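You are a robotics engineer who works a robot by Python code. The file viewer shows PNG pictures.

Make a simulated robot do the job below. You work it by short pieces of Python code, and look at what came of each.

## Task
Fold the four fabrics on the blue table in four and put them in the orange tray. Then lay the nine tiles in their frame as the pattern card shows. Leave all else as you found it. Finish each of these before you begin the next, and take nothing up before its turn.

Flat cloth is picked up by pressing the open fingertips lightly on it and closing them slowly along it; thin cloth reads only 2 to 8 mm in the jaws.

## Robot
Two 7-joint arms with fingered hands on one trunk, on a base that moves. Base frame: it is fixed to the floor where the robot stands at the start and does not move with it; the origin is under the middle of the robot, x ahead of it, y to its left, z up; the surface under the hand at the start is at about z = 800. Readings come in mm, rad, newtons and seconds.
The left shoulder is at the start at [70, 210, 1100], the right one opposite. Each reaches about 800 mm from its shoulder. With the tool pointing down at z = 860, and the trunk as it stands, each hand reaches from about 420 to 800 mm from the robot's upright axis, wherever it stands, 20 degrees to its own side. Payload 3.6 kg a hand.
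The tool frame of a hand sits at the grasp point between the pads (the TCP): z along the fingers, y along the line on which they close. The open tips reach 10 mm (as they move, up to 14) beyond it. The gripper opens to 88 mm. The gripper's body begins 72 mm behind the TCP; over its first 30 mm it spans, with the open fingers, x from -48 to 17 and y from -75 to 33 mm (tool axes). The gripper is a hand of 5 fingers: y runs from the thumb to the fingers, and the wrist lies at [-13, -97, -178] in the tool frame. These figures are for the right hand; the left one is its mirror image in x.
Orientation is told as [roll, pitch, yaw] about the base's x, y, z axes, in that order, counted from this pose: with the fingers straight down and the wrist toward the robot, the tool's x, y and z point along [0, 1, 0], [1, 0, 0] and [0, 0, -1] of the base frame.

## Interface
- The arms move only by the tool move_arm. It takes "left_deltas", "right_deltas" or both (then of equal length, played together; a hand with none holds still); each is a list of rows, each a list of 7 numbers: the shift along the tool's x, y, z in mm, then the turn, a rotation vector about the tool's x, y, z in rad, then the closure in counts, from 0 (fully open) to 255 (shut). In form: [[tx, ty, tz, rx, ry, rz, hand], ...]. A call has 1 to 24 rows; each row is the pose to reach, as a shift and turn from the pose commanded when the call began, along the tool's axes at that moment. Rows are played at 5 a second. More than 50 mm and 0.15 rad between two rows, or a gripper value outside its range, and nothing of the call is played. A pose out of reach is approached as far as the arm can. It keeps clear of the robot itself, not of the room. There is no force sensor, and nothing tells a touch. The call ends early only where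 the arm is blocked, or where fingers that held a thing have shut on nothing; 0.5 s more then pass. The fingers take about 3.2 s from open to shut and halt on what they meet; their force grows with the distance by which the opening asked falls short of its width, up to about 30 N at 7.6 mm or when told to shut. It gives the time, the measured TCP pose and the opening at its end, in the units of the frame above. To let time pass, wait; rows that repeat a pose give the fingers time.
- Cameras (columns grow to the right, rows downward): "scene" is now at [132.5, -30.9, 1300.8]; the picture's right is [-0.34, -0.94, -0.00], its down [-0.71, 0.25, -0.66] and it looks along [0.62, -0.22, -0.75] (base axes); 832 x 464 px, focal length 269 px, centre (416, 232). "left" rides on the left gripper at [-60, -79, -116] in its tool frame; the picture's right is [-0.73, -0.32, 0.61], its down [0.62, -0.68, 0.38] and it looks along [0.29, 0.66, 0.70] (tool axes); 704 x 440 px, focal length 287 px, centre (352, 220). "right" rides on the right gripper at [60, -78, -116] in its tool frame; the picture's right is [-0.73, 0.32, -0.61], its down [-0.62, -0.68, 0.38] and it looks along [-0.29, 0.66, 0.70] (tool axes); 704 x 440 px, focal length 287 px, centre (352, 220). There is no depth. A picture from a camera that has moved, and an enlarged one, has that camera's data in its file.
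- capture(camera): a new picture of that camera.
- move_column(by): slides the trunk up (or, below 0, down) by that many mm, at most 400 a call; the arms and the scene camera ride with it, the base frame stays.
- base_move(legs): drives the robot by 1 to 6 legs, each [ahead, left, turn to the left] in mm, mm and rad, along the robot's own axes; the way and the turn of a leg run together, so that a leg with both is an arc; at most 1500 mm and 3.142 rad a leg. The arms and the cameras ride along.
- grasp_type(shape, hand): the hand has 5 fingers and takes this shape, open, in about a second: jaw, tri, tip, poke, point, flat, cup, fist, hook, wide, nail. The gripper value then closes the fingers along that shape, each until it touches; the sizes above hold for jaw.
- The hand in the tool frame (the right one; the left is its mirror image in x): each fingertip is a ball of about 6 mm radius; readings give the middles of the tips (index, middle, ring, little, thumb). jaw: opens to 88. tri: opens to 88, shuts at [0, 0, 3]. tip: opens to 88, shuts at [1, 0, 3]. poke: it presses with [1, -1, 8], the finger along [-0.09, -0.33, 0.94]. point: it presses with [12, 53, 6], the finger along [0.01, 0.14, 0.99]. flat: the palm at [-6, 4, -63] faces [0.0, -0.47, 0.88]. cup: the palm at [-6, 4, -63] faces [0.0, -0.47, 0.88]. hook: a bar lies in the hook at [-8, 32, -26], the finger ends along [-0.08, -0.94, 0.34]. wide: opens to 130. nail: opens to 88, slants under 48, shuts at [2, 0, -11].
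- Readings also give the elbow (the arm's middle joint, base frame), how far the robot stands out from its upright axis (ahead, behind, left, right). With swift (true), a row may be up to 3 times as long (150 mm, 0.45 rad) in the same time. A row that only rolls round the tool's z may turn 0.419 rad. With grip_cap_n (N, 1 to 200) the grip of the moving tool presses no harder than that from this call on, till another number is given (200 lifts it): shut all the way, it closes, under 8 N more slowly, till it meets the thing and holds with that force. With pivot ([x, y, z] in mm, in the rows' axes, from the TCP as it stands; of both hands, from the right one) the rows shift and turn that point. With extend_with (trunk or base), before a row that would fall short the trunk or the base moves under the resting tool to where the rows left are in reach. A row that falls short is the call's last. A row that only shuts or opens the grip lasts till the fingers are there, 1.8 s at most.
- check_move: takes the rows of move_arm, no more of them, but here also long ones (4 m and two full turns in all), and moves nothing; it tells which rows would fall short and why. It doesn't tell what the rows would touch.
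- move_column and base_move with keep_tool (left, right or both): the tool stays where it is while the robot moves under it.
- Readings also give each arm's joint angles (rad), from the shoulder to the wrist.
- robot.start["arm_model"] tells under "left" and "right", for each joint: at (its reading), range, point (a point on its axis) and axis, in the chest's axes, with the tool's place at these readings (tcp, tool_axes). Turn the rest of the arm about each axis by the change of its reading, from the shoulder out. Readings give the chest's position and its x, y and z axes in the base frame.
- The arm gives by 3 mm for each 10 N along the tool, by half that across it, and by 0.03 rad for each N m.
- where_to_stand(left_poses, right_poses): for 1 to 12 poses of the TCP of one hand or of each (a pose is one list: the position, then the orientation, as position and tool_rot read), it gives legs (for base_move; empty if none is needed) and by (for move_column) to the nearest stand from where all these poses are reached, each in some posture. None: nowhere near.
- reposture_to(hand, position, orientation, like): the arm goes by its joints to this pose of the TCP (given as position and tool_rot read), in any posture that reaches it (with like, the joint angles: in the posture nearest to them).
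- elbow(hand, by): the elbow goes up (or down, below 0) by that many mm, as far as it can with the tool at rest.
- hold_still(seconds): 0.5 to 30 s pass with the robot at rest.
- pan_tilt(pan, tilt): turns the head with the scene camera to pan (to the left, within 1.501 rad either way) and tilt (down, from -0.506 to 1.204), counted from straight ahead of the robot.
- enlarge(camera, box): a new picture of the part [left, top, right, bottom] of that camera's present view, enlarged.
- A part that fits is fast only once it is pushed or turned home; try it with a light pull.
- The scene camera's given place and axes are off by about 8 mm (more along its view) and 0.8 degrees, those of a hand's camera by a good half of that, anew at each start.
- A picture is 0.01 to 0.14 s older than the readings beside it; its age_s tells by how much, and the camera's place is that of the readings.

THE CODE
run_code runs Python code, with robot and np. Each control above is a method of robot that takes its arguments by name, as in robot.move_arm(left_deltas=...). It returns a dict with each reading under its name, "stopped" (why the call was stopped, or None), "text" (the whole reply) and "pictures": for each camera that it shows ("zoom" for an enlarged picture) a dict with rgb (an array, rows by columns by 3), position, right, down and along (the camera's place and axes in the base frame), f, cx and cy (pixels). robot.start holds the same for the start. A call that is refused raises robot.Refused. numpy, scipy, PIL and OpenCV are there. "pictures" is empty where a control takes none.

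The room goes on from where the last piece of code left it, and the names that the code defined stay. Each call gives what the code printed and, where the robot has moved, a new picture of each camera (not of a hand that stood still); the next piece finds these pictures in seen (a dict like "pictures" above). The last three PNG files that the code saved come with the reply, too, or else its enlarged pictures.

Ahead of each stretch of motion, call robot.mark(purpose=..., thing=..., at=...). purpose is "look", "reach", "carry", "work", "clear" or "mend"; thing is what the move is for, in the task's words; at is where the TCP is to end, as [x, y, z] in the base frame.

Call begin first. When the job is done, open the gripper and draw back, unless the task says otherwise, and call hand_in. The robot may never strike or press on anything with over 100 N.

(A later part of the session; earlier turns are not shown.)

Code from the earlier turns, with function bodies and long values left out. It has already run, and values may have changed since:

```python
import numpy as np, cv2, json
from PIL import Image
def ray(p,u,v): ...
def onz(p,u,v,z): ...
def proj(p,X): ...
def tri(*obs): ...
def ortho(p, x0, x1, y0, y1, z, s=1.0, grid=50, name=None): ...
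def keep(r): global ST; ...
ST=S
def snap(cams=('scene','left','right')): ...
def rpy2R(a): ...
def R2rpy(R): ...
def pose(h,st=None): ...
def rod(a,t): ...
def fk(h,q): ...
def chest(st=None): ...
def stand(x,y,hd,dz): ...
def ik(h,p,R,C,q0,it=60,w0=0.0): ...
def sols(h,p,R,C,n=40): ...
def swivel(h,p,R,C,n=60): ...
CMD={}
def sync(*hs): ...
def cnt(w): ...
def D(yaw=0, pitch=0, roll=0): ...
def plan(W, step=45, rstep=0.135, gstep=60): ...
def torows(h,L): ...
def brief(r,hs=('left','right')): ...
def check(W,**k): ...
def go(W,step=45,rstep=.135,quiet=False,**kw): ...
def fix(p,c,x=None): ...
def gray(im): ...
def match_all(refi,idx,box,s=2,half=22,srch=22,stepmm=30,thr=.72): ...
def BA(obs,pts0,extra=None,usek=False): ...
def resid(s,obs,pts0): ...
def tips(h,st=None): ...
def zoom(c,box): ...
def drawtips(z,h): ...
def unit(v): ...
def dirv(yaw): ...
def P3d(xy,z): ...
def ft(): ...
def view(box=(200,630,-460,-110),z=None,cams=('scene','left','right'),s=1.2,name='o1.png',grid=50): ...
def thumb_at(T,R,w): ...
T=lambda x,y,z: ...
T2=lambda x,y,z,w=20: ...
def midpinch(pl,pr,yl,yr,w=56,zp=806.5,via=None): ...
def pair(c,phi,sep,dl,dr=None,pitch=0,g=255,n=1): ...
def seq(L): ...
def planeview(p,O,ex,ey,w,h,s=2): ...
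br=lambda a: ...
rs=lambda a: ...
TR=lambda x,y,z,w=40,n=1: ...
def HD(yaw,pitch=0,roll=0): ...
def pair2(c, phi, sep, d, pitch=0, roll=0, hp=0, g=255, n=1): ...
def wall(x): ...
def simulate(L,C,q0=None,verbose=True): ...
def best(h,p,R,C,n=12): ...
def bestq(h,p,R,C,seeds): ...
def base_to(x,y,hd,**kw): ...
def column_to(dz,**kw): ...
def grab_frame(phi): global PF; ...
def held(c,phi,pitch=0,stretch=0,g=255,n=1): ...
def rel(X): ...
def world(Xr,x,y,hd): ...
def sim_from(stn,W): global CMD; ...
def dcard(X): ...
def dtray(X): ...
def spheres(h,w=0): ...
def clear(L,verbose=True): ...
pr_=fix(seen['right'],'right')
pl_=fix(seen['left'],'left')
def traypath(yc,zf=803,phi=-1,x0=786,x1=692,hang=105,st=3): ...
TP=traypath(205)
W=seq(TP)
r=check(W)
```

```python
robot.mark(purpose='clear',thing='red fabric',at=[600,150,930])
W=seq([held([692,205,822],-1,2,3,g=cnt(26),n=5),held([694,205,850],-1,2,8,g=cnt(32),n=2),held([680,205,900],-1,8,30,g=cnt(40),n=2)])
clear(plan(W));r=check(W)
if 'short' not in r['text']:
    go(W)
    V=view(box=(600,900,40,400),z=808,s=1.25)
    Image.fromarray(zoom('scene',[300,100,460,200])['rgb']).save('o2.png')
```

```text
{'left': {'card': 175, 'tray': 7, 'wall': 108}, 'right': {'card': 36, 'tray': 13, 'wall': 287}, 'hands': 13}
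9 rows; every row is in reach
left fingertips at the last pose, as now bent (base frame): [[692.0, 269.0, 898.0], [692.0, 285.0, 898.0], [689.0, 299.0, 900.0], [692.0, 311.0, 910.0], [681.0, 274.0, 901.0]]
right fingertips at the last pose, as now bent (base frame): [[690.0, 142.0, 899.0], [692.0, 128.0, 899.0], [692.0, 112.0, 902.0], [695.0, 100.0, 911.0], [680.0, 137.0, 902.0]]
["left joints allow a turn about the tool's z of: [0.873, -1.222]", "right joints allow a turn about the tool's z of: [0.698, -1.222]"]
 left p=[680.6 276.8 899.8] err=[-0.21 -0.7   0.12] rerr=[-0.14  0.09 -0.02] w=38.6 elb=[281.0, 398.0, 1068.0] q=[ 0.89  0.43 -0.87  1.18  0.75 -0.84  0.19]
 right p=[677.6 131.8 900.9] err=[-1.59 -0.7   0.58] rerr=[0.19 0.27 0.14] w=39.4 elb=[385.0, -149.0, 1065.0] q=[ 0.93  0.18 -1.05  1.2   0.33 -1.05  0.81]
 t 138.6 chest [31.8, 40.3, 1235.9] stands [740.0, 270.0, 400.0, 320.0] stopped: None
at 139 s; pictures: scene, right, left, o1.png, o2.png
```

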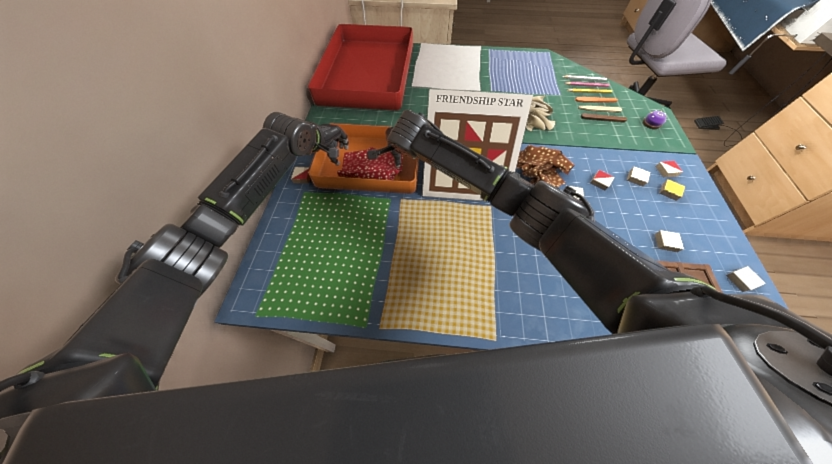

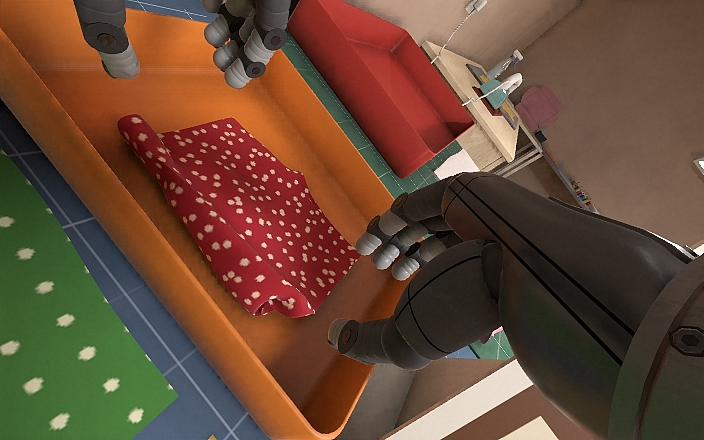

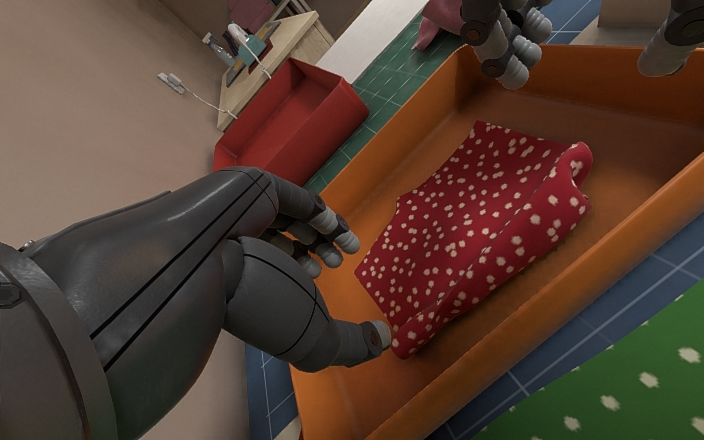

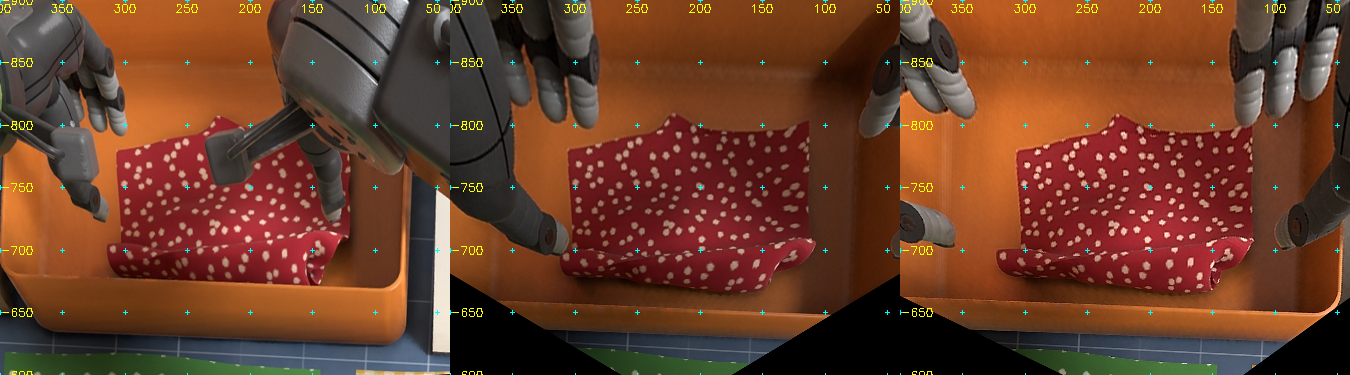

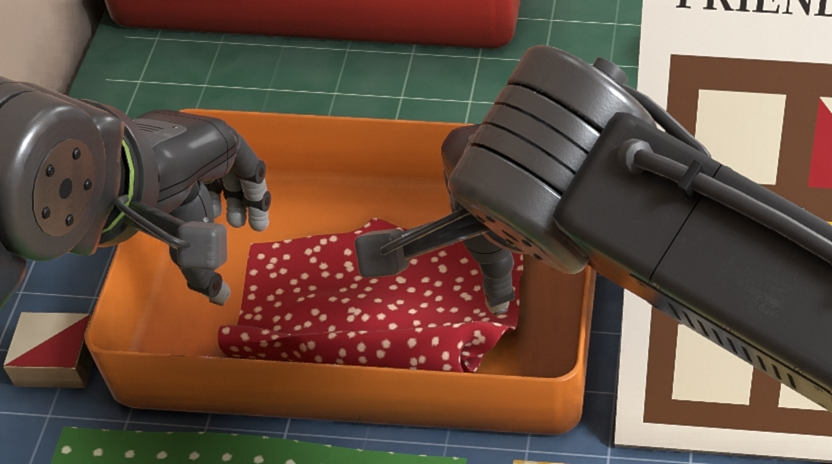

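```python
A=[zoom('right',[100,100,380,330]),zoom('left',[340,105,620,370])]
Image.fromarray(np.vstack([cv2.resize(br(a['rgb']) if i else a['rgb'],None,fx=1.5,fy=1.5,interpolation=cv2.INTER_CUBIC) for i,a in enumerate(A)])).save('o1.png')
def stereo(pa,pb,box,z0,z1,s=1.5,win=9,dz=1.):
    x0,x1,y0,y1=box;zs=np.arange(z0,z1,dz);cs=[]
    for z in zs:
        a=ortho(pa,x0,x1,y0,y1,z,s,grid=0)[...,1].astype(np.float32);b=ortho(pb,x0,x1,y0,y1,z,s,grid=0)[...,1].astype(np.float32)
        a=np.log(a+10);b=np.log(b+10);f=lambda m:cv2.GaussianBlur(m,(0,0),win*s/2)
        a=cv2.GaussianBlur(a,(0,0),1);b=cv2.GaussianBlur(b,(0,0),1)
        ma,mb=f(a),f(b);cs.append((f(a*b)-ma*mb)/np.sqrt(np.maximum(f(a*a)-ma*ma,1e-4)*np.maximum(f(b*b)-mb*mb,1e-4)))
    cs=np.array(cs);return zs[cs.argmax(0)],cs.max(0)
def showH(H,Q,z0,z1,box,s,name,thr=.6):
    im=cv2.applyColorMap(np.clip((H-z0)/(z1-z0)*255,0,255).astype(np.uint8),cv2.COLORMAP_TURBO)[...,::-1].copy();im[Q<thr]=0
    x0,x1,y0,y1=box
    for x in range(int(np.ceil(x0/20))*20,x1,20):
        for y in range(int(np.ceil(y0/20))*20,y1,20):
            r,c=int((x1-x)*s),int((y1-y)*s)
            if 0<=r<H.shape[0] and 0<=c<H.shape[1] and Q[r,c]>thr: cv2.putText(im,str(int(H[r,c]-800)),(c-8,r+4),0,.4,(255,255,255),1)
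    Image.fromarray(im).save(name)
bx=(650,830,90,330);H,Q=stereo(A[0],A[1],bx,798,845,s=3,win=7);showH(H,Q,798,845,bx,3,'o2.png')
```

```text
at 139 s; pictures: o1.png, o2.png
```

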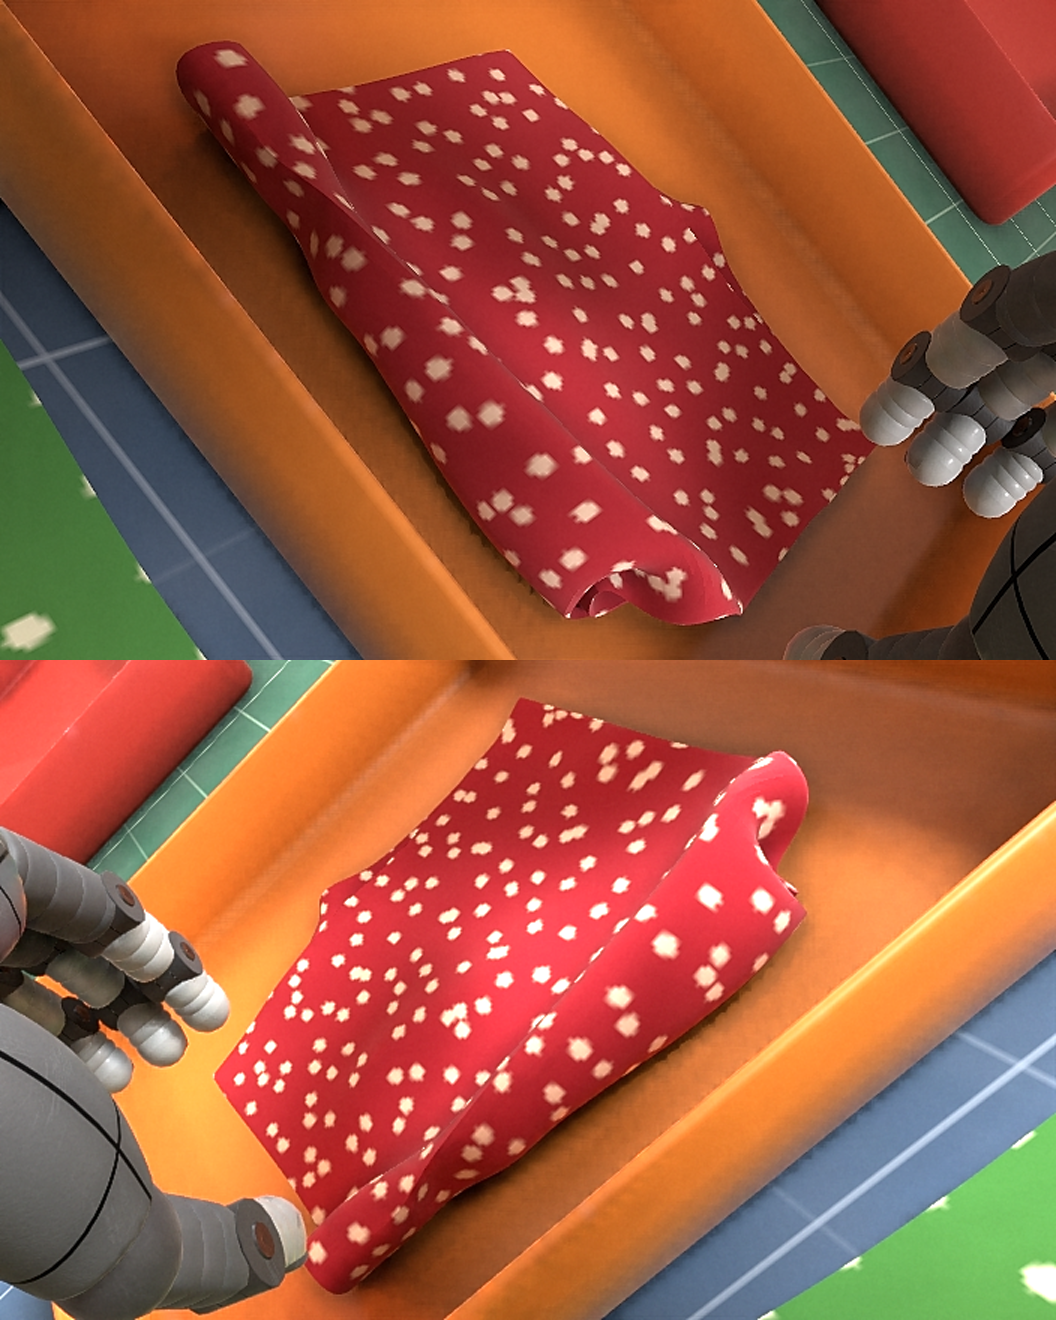

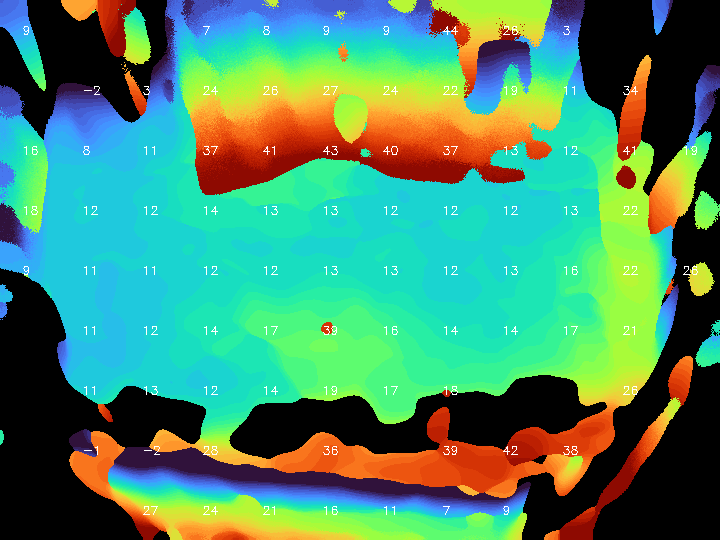

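```python
RL=D(-12,8,-4);RR=D(12,8,4)
def TT(x,z,yl=268,yr=150,w=50,n=1): return {'left':(thumb_at([x,yl,z],RL,w),RL,cnt(w),n),'right':(thumb_at([x+2,yr,z],RR,w),RR,cnt(w),n)}
L=[TT(699,856,n=3),TT(690,838,n=2),TT(676,822,n=3),TT(672,819,n=2)]
W=seq(L+[TT(672,880)]);clear(plan(W));r=check(W);simulate(plan(W),chest())
if 'short' not in r['text']:
    robot.mark(purpose='work',thing='red fabric: press the fold flat',at=L[-1]['left'][0].tolist())
    go(seq(L));ft()
    robot.mark(purpose='clear',thing='red fabric',at=[690,270,900])
    go(seq([TT(672,850,n=2),TT(660,895,yl=280,yr=138)]))
    A=[zoom('right',[80,60,400,330]),zoom('left',[320,80,640,350])]
    bx=(640,830,90,330);H,Q=stereo(A[0],A[1],bx,798,848,s=3,win=7);showH(H,Q,798,848,bx,3,'o2.png')
```

```text
{'left': {'card': 176, 'tray': 6, 'wall': 110}, 'right': {'card': 40, 'tray': 13, 'wall': 274}, 'hands': 4}
12 rows; every row is in reach
left fingertips at the last pose, as now bent (base frame): [[726.0, 251.0, 889.0], [729.0, 264.0, 887.0], [732.0, 279.0, 890.0], [735.0, 292.0, 900.0], [676.0, 266.0, 881.0]]
right fingertips at the last pose, as now bent (base frame): [[727.0, 167.0, 889.0], [730.0, 153.0, 888.0], [733.0, 139.0, 890.0], [736.0, 126.0, 899.0], [678.0, 151.0, 882.0]]
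left err 0.0 margin 0.53 wall 46 q [ 0.94  0.32 -0.88  0.96  0.84 -0.77  0.09] elbow end [ 304.  372. 1073.]
right err 0.0 margin 0.31 wall 310 q [ 0.97  0.04 -1.04  0.92  0.29 -0.92  0.87] elbow end [ 388. -103. 1075.]
["left joints allow a turn about the tool's z of: [0.0, -1.222]", "right joints allow a turn about the tool's z of: [0.349, -0.349]"]
 left p=[701.7 261.3 826.1] err=[ 0.04 -0.61 -0.18] rerr=[-0.03  0.   -0.08] w=49.4 elb=[304.0, 343.0, 1063.0] q=[ 0.9   0.23 -0.87  0.74  0.89 -0.61 -0.07]
 right p=[703.  155.9 826.9] err=[-0.66 -0.19  0.62] rerr=[-0.02  0.02 -0.09] w=48.5 elb=[385.0, -86.0, 1081.0] q=[ 1.01 -0.01 -1.29  0.68  0.38 -0.7   1.02]
 t 141.1 chest [32.0, 40.4, 1236.6] stands [760.0, 270.0, 340.0, 270.0] stopped: None
left [[-4.8, 29.7, 2.5], [8.6, 31.1, 4.0], [22.4, 31.1, -0.6], [35.6, 32.6, -9.8], [0.8, -31.0, 3.1]] z [828.1 825.9 829.5 837.9 818.7]
right [[5.2, 30.9, 3.2], [-8.5, 30.5, 2.9], [-22.7, 31.6, -0.3], [-36.2, 33.1, -10.0], [0.5, -31.1, 1.4]] z [828.4 827.7 830.  838.9 821.2]
["left joints allow a turn about the tool's z of: [0.698, -1.222]", "right joints allow a turn about the tool's z of: [0.873, -0.698]"]
 left p=[689.5 273.7 902.9] err=[-0.16 -0.21  0.62] rerr=[ 0.09  0.   -0.09] w=49.4 elb=[288.0, 389.0, 1071.0] q=[ 0.9   0.39 -0.84  1.1   0.81 -0.84  0.13]
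 right p=[690.6 143.6 902.5] err=[-1.06 -0.49  0.22] rerr=[-0.02  0.02 -0.09] w=48.6 elb=[400.0, -141.0, 1092.0] q=[ 1.05  0.17 -1.24  1.11  0.41 -0.98  1.02]
 t 142.5 chest [32.3, 40.5, 1236.6] stands [750.0, 270.0, 380.0, 310.0] stopped: None
at 143 s; pictures: scene, right, left, o2.png
```

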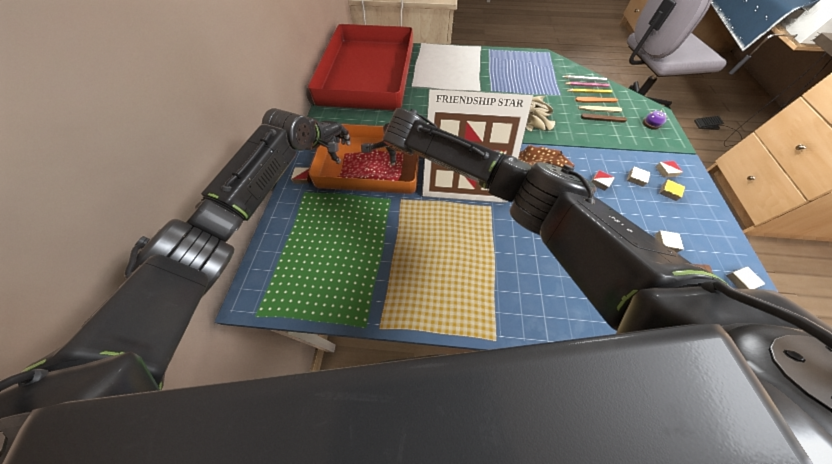

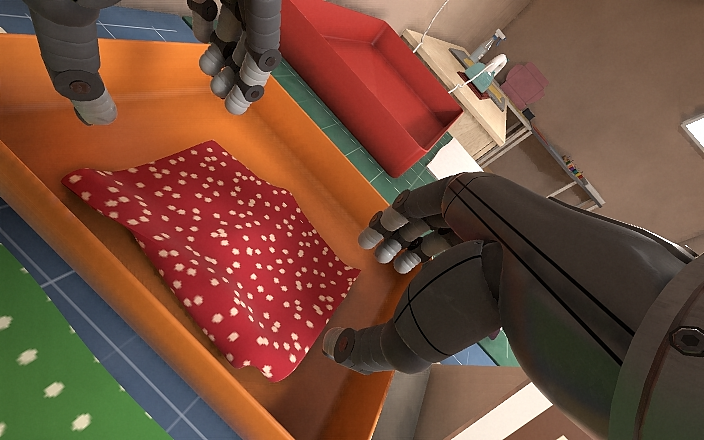

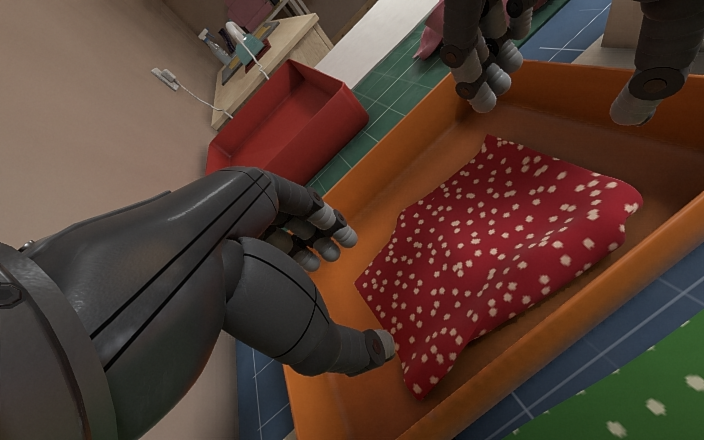

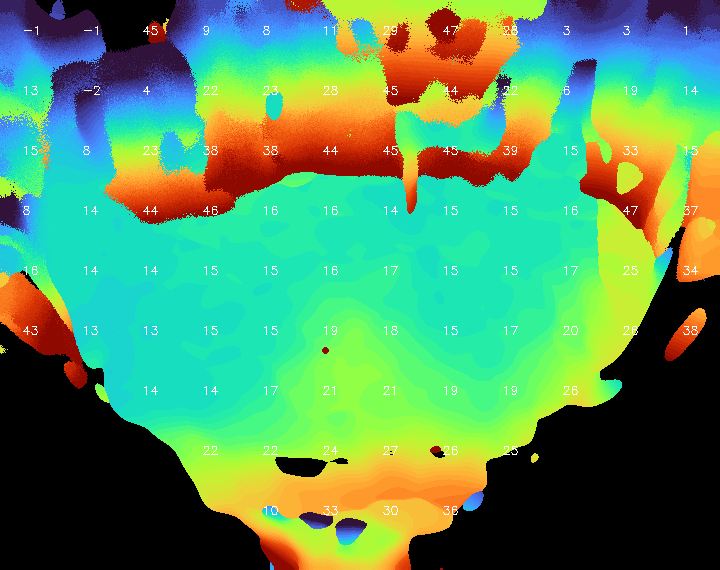

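```python
V=view(box=(210,650,-170,450),s=2,cams=('scene',))
```

```text
at 143 s; pictures: o1.png
```

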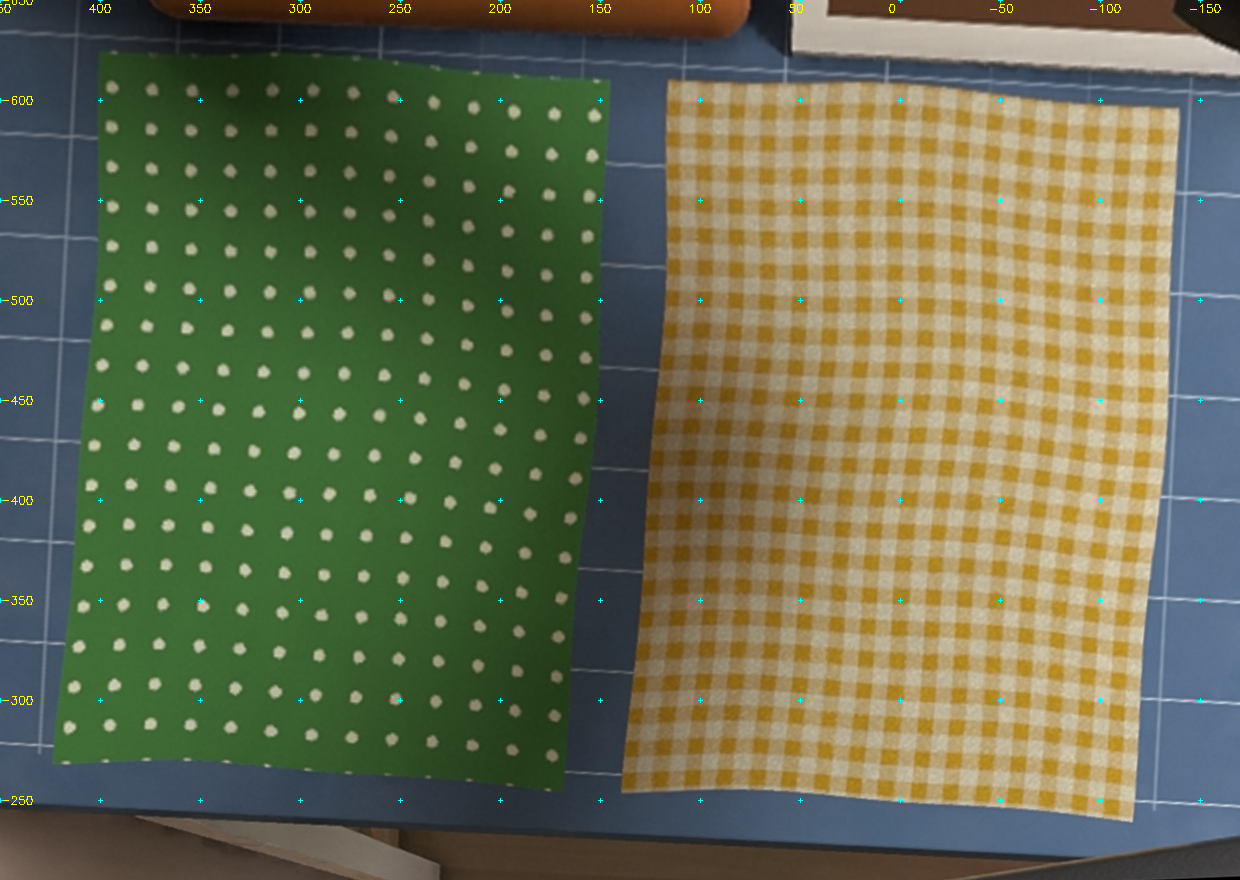

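```python
W={'left':[([610,235,910],D(-12,5,-3),cnt(50)),([490,185,880],D(-6,0,-3),cnt(50))],'right':[([600,110,910],D(14,5,3),cnt(50)),([480,-15,880],D(12,0,3),cnt(50))]}
L=plan(W);clear(L);o=simulate(L,chest());print(o['left']['elb'].round());r=check(W)
```

```text
{'left': {'card': 161, 'tray': 35, 'wall': 119}, 'right': {'card': 37, 'tray': 35, 'wall': 299}, 'hands': 21}
left err 0.0 margin 0.11 wall 3 q [ 0.52  0.56 -0.92  1.98  0.35 -1.31  0.79] elbow end [ 195.  424. 1008.]
right err 0.0 margin 0.10 wall 335 q [ 0.72  0.84 -1.27  2.17  0.32 -1.31  1.29] elbow end [ 317. -339. 1074.]
[[ 276.  403. 1060.]
 [ 262.  413. 1052.]
 [ 250.  420. 1046.]
 [ 235.  424. 1036.]
 [ 221.  426. 1026.]
 [ 208.  426. 1017.]
 [ 195.  424. 1008.]]
7 rows; every row is in reach
left fingertips at the last pose, as now bent (base frame): [[520.0, 176.0, 878.0], [522.0, 190.0, 877.0], [523.0, 204.0, 879.0], [526.0, 217.0, 888.0], [459.0, 189.0, 877.0]]
right fingertips at the last pose, as now bent (base frame): [[508.0, -4.0, 878.0], [511.0, -17.0, 877.0], [515.0, -31.0, 879.0], [519.0, -44.0, 888.0], [448.0, -22.0, 878.0]]
at 143 s; pictures: scene
```

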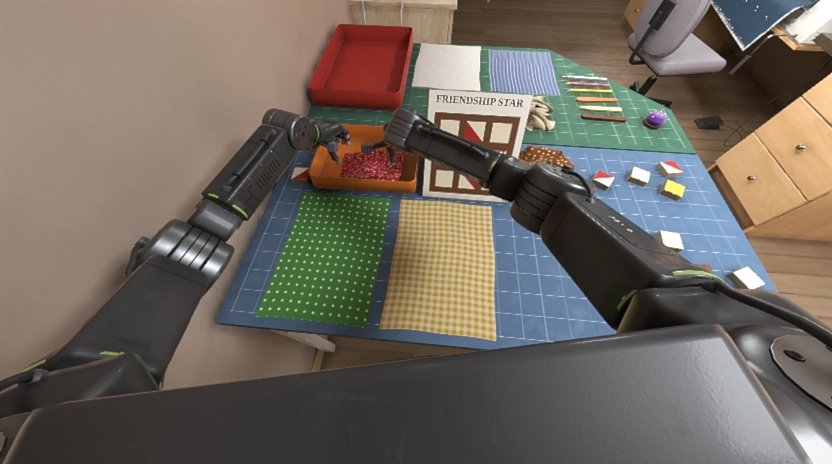

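```python
def fold1_path(c0,phi0,cp,phi1,hang=162):
    # c0: pinch centre; cp: wanted centre of the doubled packet
    f=dirv(phi1);cp=P3d(cp,0);td=cp+f*92;end=cp-f*72
    up=[held([c0[0],c0[1],850],phi0,0,0,n=2),held(P3d(.65*np.array(c0[:2])+.35*td[:2],925),phi0+.2*(phi1-phi0),8,2),held(P3d(.25*np.array(c0[:2])+.75*td[:2],985),phi0+.7*(phi1-phi0),18,3),held(td+f*8+[0,0,1000],phi1,22,3)]
    dn=[held(td+f*4+[0,0,800+hang+12],phi1,22,3),held(td-f*32+[0,0,800+hang-22],phi1,22,3),held((td-f*32+end)/2+[0,0,800+(hang+3)/2],phi1,22,3),held(end+[0,0,825],phi1,22,3)]
    return up,dn
def simW(C,start,Wl,q0):
    old=dict(CMD);CMD.update({h:start[h][:2] for h in start});L=plan(Wl);o=simulate(L,C,q0=q0,verbose=False);CMD.update(old)
    return o,' '.join(f"{h[0]}:e{o[h]['err']:.0f} m{o[h]['margin']:.2f}" for h in o)+f" wall{o['left']['wall']:.0f}"
def trial(stn,c0,phi0,cp,phi1):
    global PF
    C=stand(stn[0],stn[1],np.radians(stn[2]),stn[3]);C0=chest();old=dict(CMD)
    s={h:(C[1]@C0[1].T@(CMD[h][0]-C0[0])+C[0],C[1]@C0[1].T@CMD[h][1]) for h in CMD}
    p1=pair2([*c0,807],phi0,207,7,roll=3);o,t1=simW(C,s,seq([p1]),None)
    CMD.update({h:p1[h][:2] for h in p1});grab_frame(phi0);CMD.update(old)
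    up,dn=fold1_path(c0,phi0,cp,phi1);o,t2=simW(C,p1,seq(up+dn),{h:o[h]['q'] for h in o})
    p2=pair2([*cp,807],phi1-90,125,14,roll=3);o,t3=simW(C,dn[-1],seq([pair2([*cp,870],phi1-45,200,12),p2]),{h:o[h]['q'] for h in o})
    CMD.update({h:p2[h][:2] for h in p2});grab_frame(phi1-90);CMD.update(old)
    o,t4=simW(C,p2,seq([held([*cp,850],phi1-88),held([cp[0]+20,cp[1]+10,920],phi1-70,10),held([stn[0]+520,stn[1]+70,1005],0,28)]),{h:o[h]['q'] for h in o})
    print(stn,cp,phi1,'|',t1,'|',t2,'|',t3,'|',t4)
for stn in((-70,-60,3,138),(-50,-60,3,190)):
  for cp,phi1 in(((410,-110),30),((410,-70),35),((410,-40),40),((410,-70),45)):
    trial(stn,(425,-4.5),-3.2,cp,phi1)
```

```text
(-70, -60, 3, 138) (410, -110) 30 | l:e0 m0.40 r:e0 m0.22 wall112 | l:e89 m0.03 r:e0 m0.12 wall86 | l:e59 m0.03 r:e0 m0.03 wall218 | l:e0 m0.08 r:e0 m0.03 wall91
(-70, -60, 3, 138) (410, -70) 35 | l:e0 m0.40 r:e0 m0.22 wall112 | l:e95 m0.03 r:e0 m0.12 wall74 | l:e81 m0.03 r:e0 m0.03 wall180 | l:e0 m0.03 r:e0 m0.03 wall73
(-70, -60, 3, 138) (410, -40) 40 | l:e0 m0.40 r:e0 m0.22 wall112 | l:e100 m0.03 r:e0 m0.12 wall56 | l:e83 m0.03 r:e0 m0.03 wall152 | l:e0 m0.03 r:e0 m0.03 wall77
(-70, -60, 3, 138) (410, -70) 45 | l:e0 m0.40 r:e0 m0.22 wall112 | l:e101 m0.03 r:e0 m0.12 wall63 | l:e66 m0.03 r:e0 m0.03 wall189 | l:e0 m0.03 r:e0 m0.03 wall106
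(-50, -60, 3, 190) (410, -110) 30 | l:e0 m0.52 r:e0 m0.31 wall122 | l:e0 m0.03 r:e0 m0.20 wall109 | l:e0 m0.23 r:e0 m0.03 wall223 | l:e0 m0.33 r:e0 m0.03 wall176
(-50, -60, 3, 190) (410, -70) 35 | l:e0 m0.52 r:e0 m0.31 wall122 | l:e0 m0.03 r:e0 m0.20 wall107 | l:e0 m0.22 r:e0 m0.03 wall203 | l:e0 m0.32 r:e0 m0.03 wall171
(-50, -60, 3, 190) (410, -40) 40 | l:e0 m0.52 r:e0 m0.31 wall122 | l:e0 m0.03 r:e0 m0.20 wall100 | l:e0 m0.20 r:e0 m0.03 wall191 | l:e0 m0.31 r:e0 m0.04 wall167
(-50, -60, 3, 190) (410, -70) 45 | l:e0 m0.52 r:e0 m0.31 wall122 | l:e0 m0.03 r:e0 m0.20 wall106 | l:e0 m0.16 r:e0 m0.03 wall230 | l:e0 m0.28 r:e0 m0.04 wall209
at 143 s; pictures: none, as the robot has not moved
```

```python
for stn in((-50,-60,3,250),(-20,-60,0,270),(-20,-20,0,290)):
  for cp,phi1 in(((410,-140),20),((410,-110),30),((410,-70),35),((420,-110),40)):
    trial(stn,(425,-4.5),-3.2,cp,phi1)
```

```text
(-50, -60, 3, 250) (410, -140) 20 | l:e0 m0.59 r:e0 m0.40 wall140 | l:e0 m0.06 r:e0 m0.36 wall131 | l:e31 m0.03 r:e0 m0.03 wall194 | l:e272 m0.03 r:e0 m0.03 wall270
(-50, -60, 3, 250) (410, -110) 30 | l:e0 m0.59 r:e0 m0.40 wall140 | l:e0 m0.03 r:e0 m0.36 wall131 | l:e0 m0.26 r:e0 m0.03 wall192 | l:e0 m0.53 r:e0 m0.04 wall128
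(-50, -60, 3, 250) (410, -70) 35 | l:e0 m0.59 r:e0 m0.40 wall140 | l:e0 m0.03 r:e0 m0.36 wall128 | l:e0 m0.27 r:e0 m0.03 wall171 | l:e0 m0.53 r:e0 m0.04 wall124
(-50, -60, 3, 250) (420, -110) 40 | l:e0 m0.59 r:e0 m0.40 wall140 | l:e0 m0.03 r:e0 m0.36 wall131 | l:e0 m0.21 r:e0 m0.25 wall229 | l:e0 m0.53 r:e0 m0.14 wall162
(-20, -60, 0, 270) (410, -140) 20 | l:e0 m0.59 r:e0 m0.40 wall136 | l:e0 m0.08 r:e0 m0.37 wall123 | l:e0 m0.26 r:e0 m0.03 wall185 | l:e0 m0.51 r:e0 m0.03 wall112
(-20, -60, 0, 270) (410, -110) 30 | l:e0 m0.59 r:e0 m0.40 wall136 | l:e0 m0.03 r:e0 m0.37 wall123 | l:e0 m0.25 r:e0 m0.03 wall177 | l:e0 m0.55 r:e0 m0.04 wall116
(-20, -60, 0, 270) (410, -70) 35 | l:e0 m0.59 r:e0 m0.40 wall136 | l:e0 m0.03 r:e0 m0.37 wall121 | l:e0 m0.27 r:e0 m0.06 wall156 | l:e0 m0.55 r:e0 m0.03 wall110
(-20, -60, 0, 270) (420, -110) 40 | l:e0 m0.59 r:e0 m0.40 wall136 | l:e0 m0.03 r:e0 m0.37 wall123 | l:e0 m0.20 r:e0 m0.25 wall209 | l:e0 m0.55 r:e0 m0.15 wall145
(-20, -20, 0, 290) (410, -140) 20 | l:e0 m0.59 r:e0 m0.42 wall115 | l:e0 m0.12 r:e0 m0.48 wall118 | l:e47 m0.08 r:e0 m0.04 wall188 | l:e0 m0.27 r:e0 m0.03 wall91
(-20, -20, 0, 290) (410, -110) 30 | l:e0 m0.59 r:e0 m0.42 wall115 | l:e0 m0.03 r:e0 m0.48 wall118 | l:e0 m0.22 r:e0 m0.20 wall173 | l:e0 m0.52 r:e0 m0.10 wall86
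(-20, -20, 0, 290) (410, -70) 35 | l:e0 m0.59 r:e0 m0.42 wall115 | l:e0 m0.03 r:e0 m0.48 wall116 | l:e0 m0.22 r:e0 m0.22 wall150 | l:e0 m0.61 r:e0 m0.12 wall84
(-20, -20, 0, 290) (420, -110) 40 | l:e0 m0.59 r:e0 m0.42 wall115 | l:e0 m0.03 r:e0 m0.48 wall118 | l:e0 m0.16 r:e0 m0.38 wall208 | l:e0 m0.55 r:e0 m0.32 wall110
at 143 s; pictures: none, as the robot has not moved
```

```python
robot.mark(purpose='reach',thing='yellow fabric, middle line',at=[431,99,807])
column_to(285);base_to(-20,-28,0)
r=keep(robot.pan_tilt(pan=0,tilt=1.05))
cY=np.array([425,-4.5]);W=seq([pair2([*cY,835],-3.2,207,7,roll=3,g=cnt(50))])
L=plan(W);clear(L);o=simulate(L,chest());r=check(W)
if 'short' not in r['text'] and o['left']['wall']>25:
    go(W);ft();V=view(box=(220,640,-180,170),s=1.3)
```

```text
chest [33.0, 40.5, 1384.2] None
base [-19.1, -28.4, 0.003] stands [750.0, 270.0, 390.0, 310.0] None
{'left': {'card': 73, 'tray': 88, 'wall': 261}, 'right': {'card': 67, 'tray': 166, 'wall': 451}, 'hands': 34}
left err 0.0 margin 0.58 wall 111 q [ 0.19  0.5  -0.85  1.54  0.06 -0.77  0.79] elbow end [ 126.  311. 1112.]
right err 0.0 margin 0.40 wall 484 q [ 0.52  0.53 -1.42  1.54 -0.05 -0.92  1.44] elbow end [ 199. -365. 1144.]
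8 rows; every row is in reach
left fingertips at the last pose, as now bent (base frame): [[460.0, 87.0, 833.0], [462.0, 100.0, 832.0], [465.0, 114.0, 834.0], [469.0, 127.0, 844.0], [400.0, 102.0, 832.0]]
right fingertips at the last pose, as now bent (base frame): [[449.0, -101.0, 832.0], [450.0, -115.0, 832.0], [452.0, -129.0, 834.0], [454.0, -143.0, 843.0], [387.0, -111.0, 833.0]]
["left joints allow a turn about the tool's z of: [0.698, -1.222]", "right joints allow a turn about the tool's z of: [0.698, -2.793]"]
 left p=[430.7  96.7 835.5] err=[-0.08 -2.14  0.5 ] rerr=[0.01 0.19 0.11] w=49.4 elb=[121.0, 307.0, 1111.0] q=[ 0.18  0.49 -0.84  1.54  0.06 -0.77  0.78]
 right p=[ 418.4 -108.5  835.4] err=[-0.82 -0.66  0.4 ] rerr=[-0.23  0.32  0.06] w=48.6 elb=[193.0, -367.0, 1142.0] q=[ 0.51  0.53 -1.4   1.55 -0.05 -0.92  1.44]
 t 150.9 chest [-14.5, -28.0, 1384.3] stands [510.0, 270.0, 410.0, 410.0] stopped: None
left [[-4.3, 30.6, 3.0], [8.6, 31.1, 4.0], [22.4, 31.1, -0.6], [35.6, 32.6, -9.8], [-0.2, -30.4, 3.3]] z [832.7 831.1 835.  843.5 832.2]
right [[5.2, 30.9, 3.2], [-8.5, 30.5, 2.9], [-22.7, 31.6, -0.3], [-36.2, 33.1, -10.0], [0.5, -31.1, 1.4]] z [832.6 832.1 834.5 843.4 833.9]
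at 151 s; pictures: scene, right, left, o1.png
```

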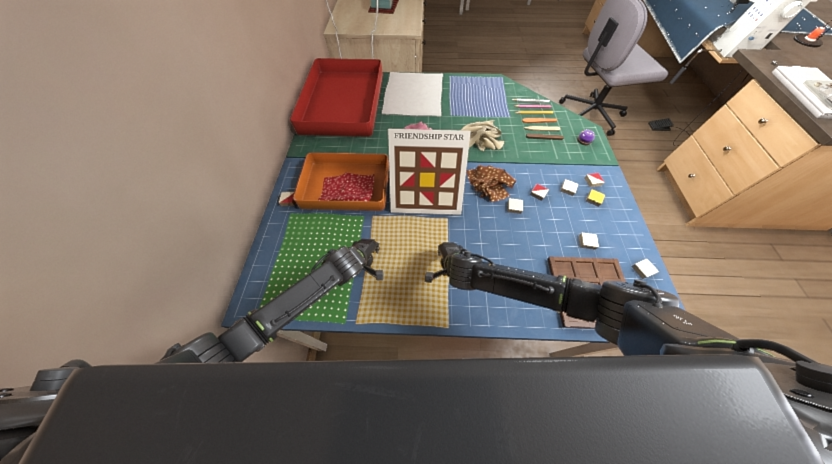

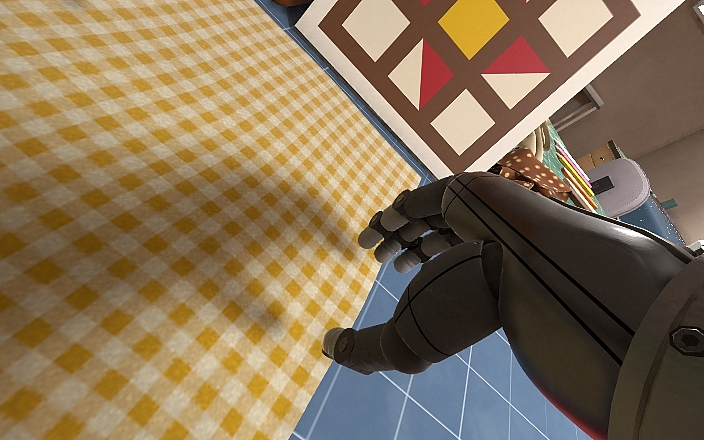

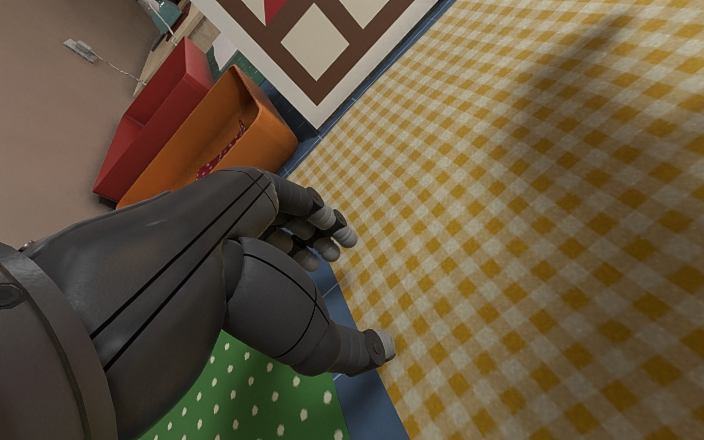

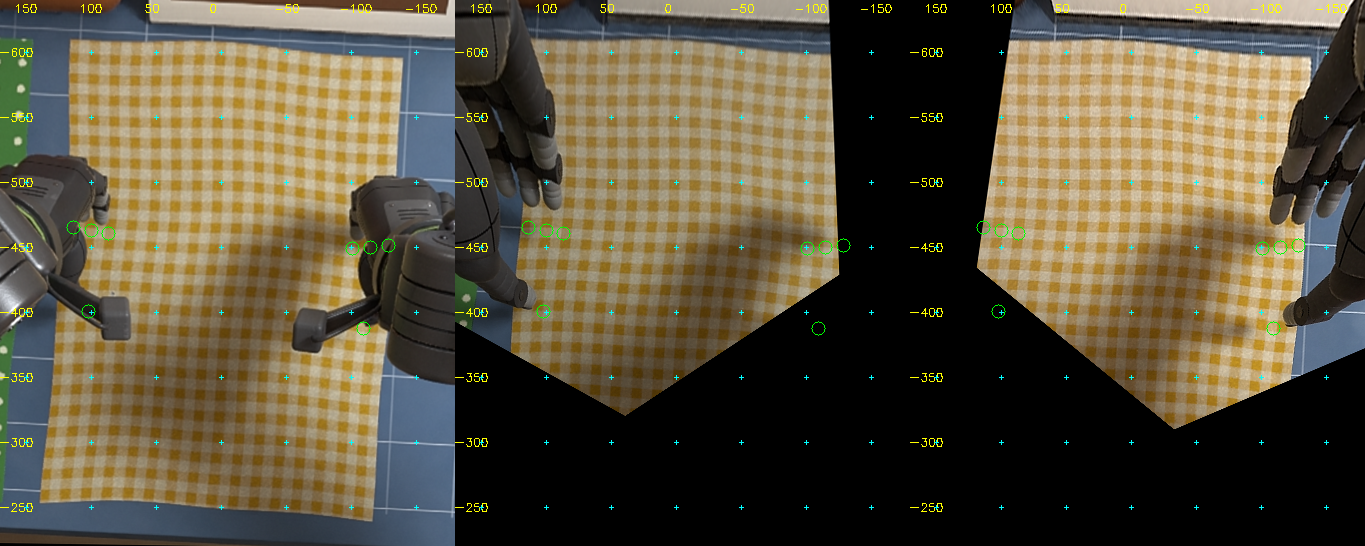

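```python
def press_close(zl=806.3,zr=806.3,n=13):
    a=CMD['left'][0];b=CMD['right'][0]
    go({'left':[(P3d(a,815),None,None,1),(P3d(a,zl),None,None,2),(None,None,255,n),(None,None,255,1)],'right':[(P3d(b,815),None,None,1),(P3d(b,zr),None,None,2),(None,None,255,n),(None,None,255,1)]});ft()
robot.mark(purpose='work',thing='yellow fabric: first fold',at=[431,99,807])
press_close(805.8,805.8)
V=view(box=(220,640,-180,170),s=1.3)
```

```text
["left joints allow a turn about the tool's z of: [0.698, -1.396]", "right joints allow a turn about the tool's z of: [0.873, -2.269]"]
 left p=[431.6  96.8 809.8] err=[ 0.82 -2.04  4.  ] rerr=[-0.28  0.19  0.13] w=0.0 elb=[123.0, 294.0, 1106.0] q=[ 0.18  0.44 -0.84  1.42  0.03 -0.68  0.78]
 right p=[ 419.6 -107.8  809.7] err=[0.38 0.04 3.9 ] rerr=[-0.52  0.49 -0.01] w=0.0 elb=[190.0, -353.0, 1133.0] q=[ 0.48  0.48 -1.4   1.42 -0.1  -0.84  1.46]
 t 162.5 chest [-16.5, -28.0, 1384.4] stands [490.0, 270.0, 400.0, 400.0] stopped: None
left [[-6.7, 1.6, 2.6], [8.7, 1.3, 2.6], [23.2, -1.9, -0.1], [36.6, -0.1, -10.3], [0.0, 5.7, 1.3]] z [807.5 806.8 808.8 818.3 808.5]
right [[6.4, 2.1, 4.0], [-9.0, -0.5, 2.5], [-23.2, -1.5, 0.7], [-36.0, 0.2, -10.0], [-0.7, 6.1, 0.3]] z [806.1 806.7 807.6 817.5 809.4]
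at 163 s; pictures: scene, right, left, o1.png
```

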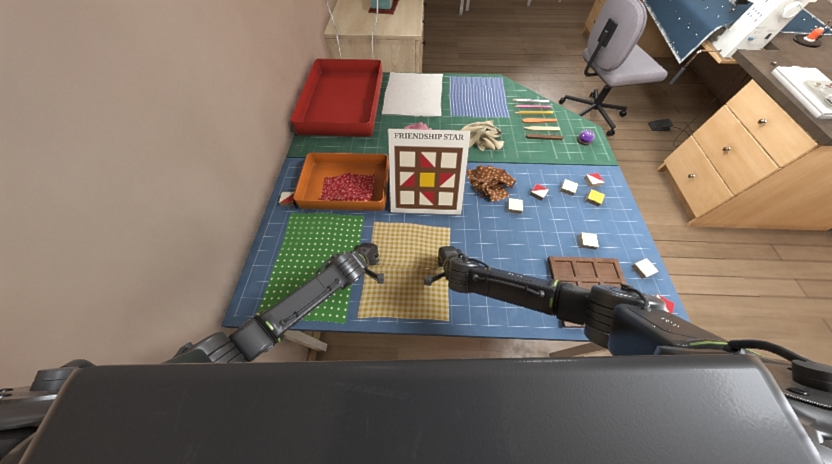

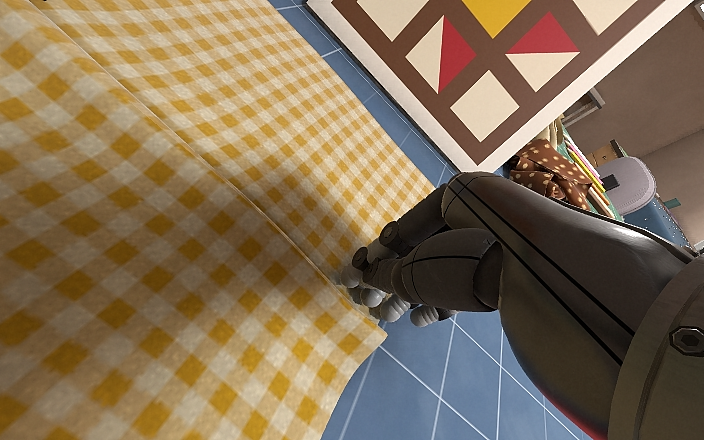

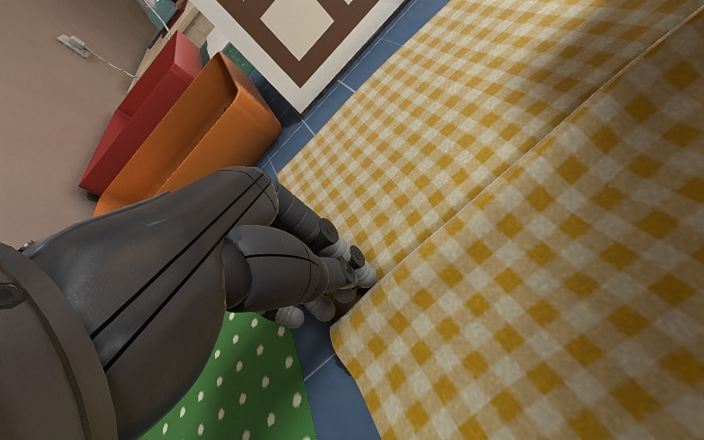

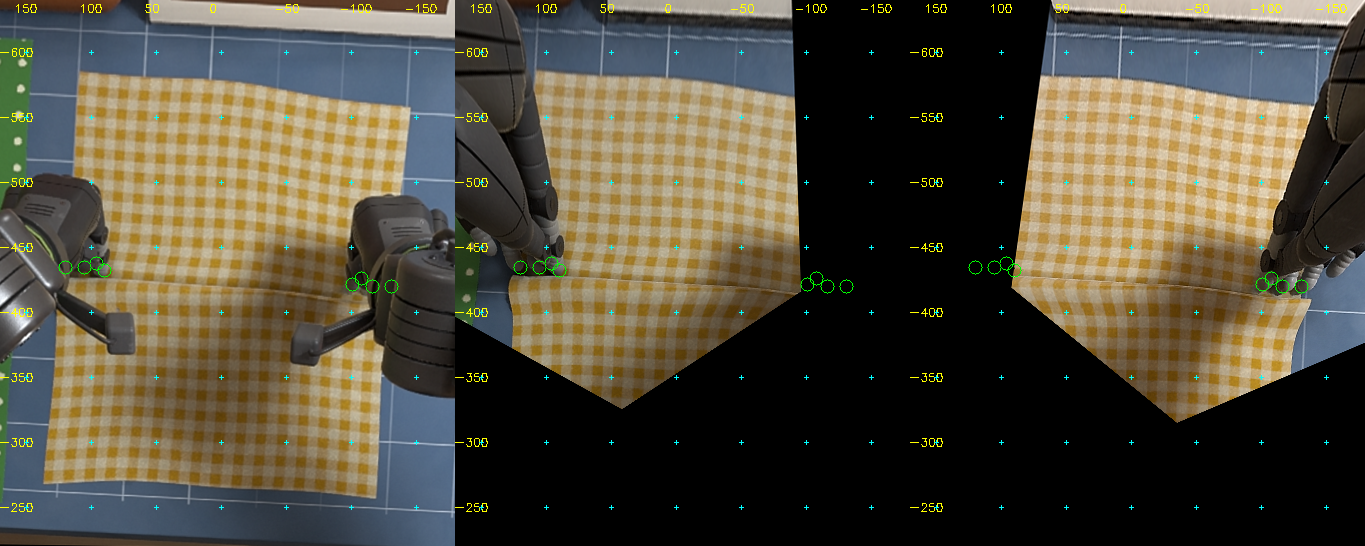

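```python
robot.mark(purpose='mend',thing='yellow fabric: grip the ridge anew',at=[426,96,807])
a=CMD['left'][0];b=CMD['right'][0];RL=D(-10,1.2,-2);RR=D(4,1.5,2)
W={'left':[(a+[0,0,30],None,235,2),([426,97,836],RL,cnt(48),6),([426,97,815],None,None,1),([426,97,805.8],None,None,2)],
   'right':[(b+[0,0,30],None,235,2),([407,-108,836],RR,cnt(48),6),([407,-108,815],None,None,1),([407,-108,805.8],None,None,2)]}
go(W);ft()
go({h:[(None,None,cnt(22),5)] for h in W});ft()
A=[zoom('left',[270,180,490,380]),zoom('right',[220,180,440,380])]
Image.fromarray(np.hstack([a['rgb'] for a in A])).save('o1.png')
```

```text
["left joints allow a turn about the tool's z of: [0.698, -1.396]", "right joints allow a turn about the tool's z of: [0.873, -2.618]"]
 left p=[425.7  94.7 810. ] err=[-0.3 -2.3  4.2] rerr=[ 0.12 -0.13  0.31] w=46.1 elb=[116.0, 291.0, 1104.0] q=[ 0.15  0.43 -0.82  1.43 -0.02 -0.68  0.79]
 right p=[ 405.6 -108.4  810.4] err=[-1.4 -0.4  4.6] rerr=[0.29 0.17 0.29] w=47.5 elb=[183.0, -355.0, 1132.0] q=[ 0.46  0.48 -1.41  1.46 -0.15 -0.89  1.49]
 t 165.6 chest [-17.6, -28.2, 1385.2] stands [500.0, 270.0, 400.0, 400.0] stopped: None
left [[-4.5, 29.5, 2.9], [9.1, 29.6, 2.4], [23.1, 30.2, 0.2], [36.4, 32.3, -10.8], [1.3, -30.1, 1.8]] z [807.8 807.8 809.5 820.1 807.6]
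right [[4.5, 29.7, 4.0], [-8.8, 30.6, 2.7], [-23.0, 31.1, 0.5], [-35.6, 31.8, -11.1], [-1.2, -31.1, 2.3]] z [807.2 808.  809.7 820.8 807.4]
["left joints allow a turn about the tool's z of: [0.698, -1.396]", "right joints allow a turn about the tool's z of: [0.873, -2.618]"]
 left p=[426.5  94.6 808.9] err=[ 0.5 -2.4  3.1] rerr=[-0.4  -0.12  0.21] w=17.9 elb=[114.0, 291.0, 1103.0] q=[ 0.15  0.43 -0.82  1.43 -0.04 -0.67  0.8 ]
 right p=[ 407.5 -108.5  808.8] err=[ 0.5 -0.5  3. ] rerr=[-0.23  0.11  0.27] w=13.9 elb=[182.0, -355.0, 1131.0] q=[ 0.45  0.48 -1.41  1.45 -0.17 -0.88  1.5 ]
 t 168.9 chest [-15.7, -28.0, 1384.8] stands [500.0, 270.0, 400.0, 400.0] stopped: None
left [[-5.2, 12.8, 1.9], [9.0, 16.0, 2.1], [22.8, 13.0, 0.6], [36.0, 14.7, -10.3], [-0.4, -4.5, -0.4]] z [807.6 806.9 807.8 818.3 809.2]
right [[4.4, 10.6, 2.3], [-9.3, 12.6, 2.2], [-22.6, 9.0, 1.1], [-36.6, 10.9, -9.3], [1.5, -5.4, -0.4]] z [807.  806.6 807.1 817.1 809.1]
at 169 s; pictures: scene, right, left, o1.png
```

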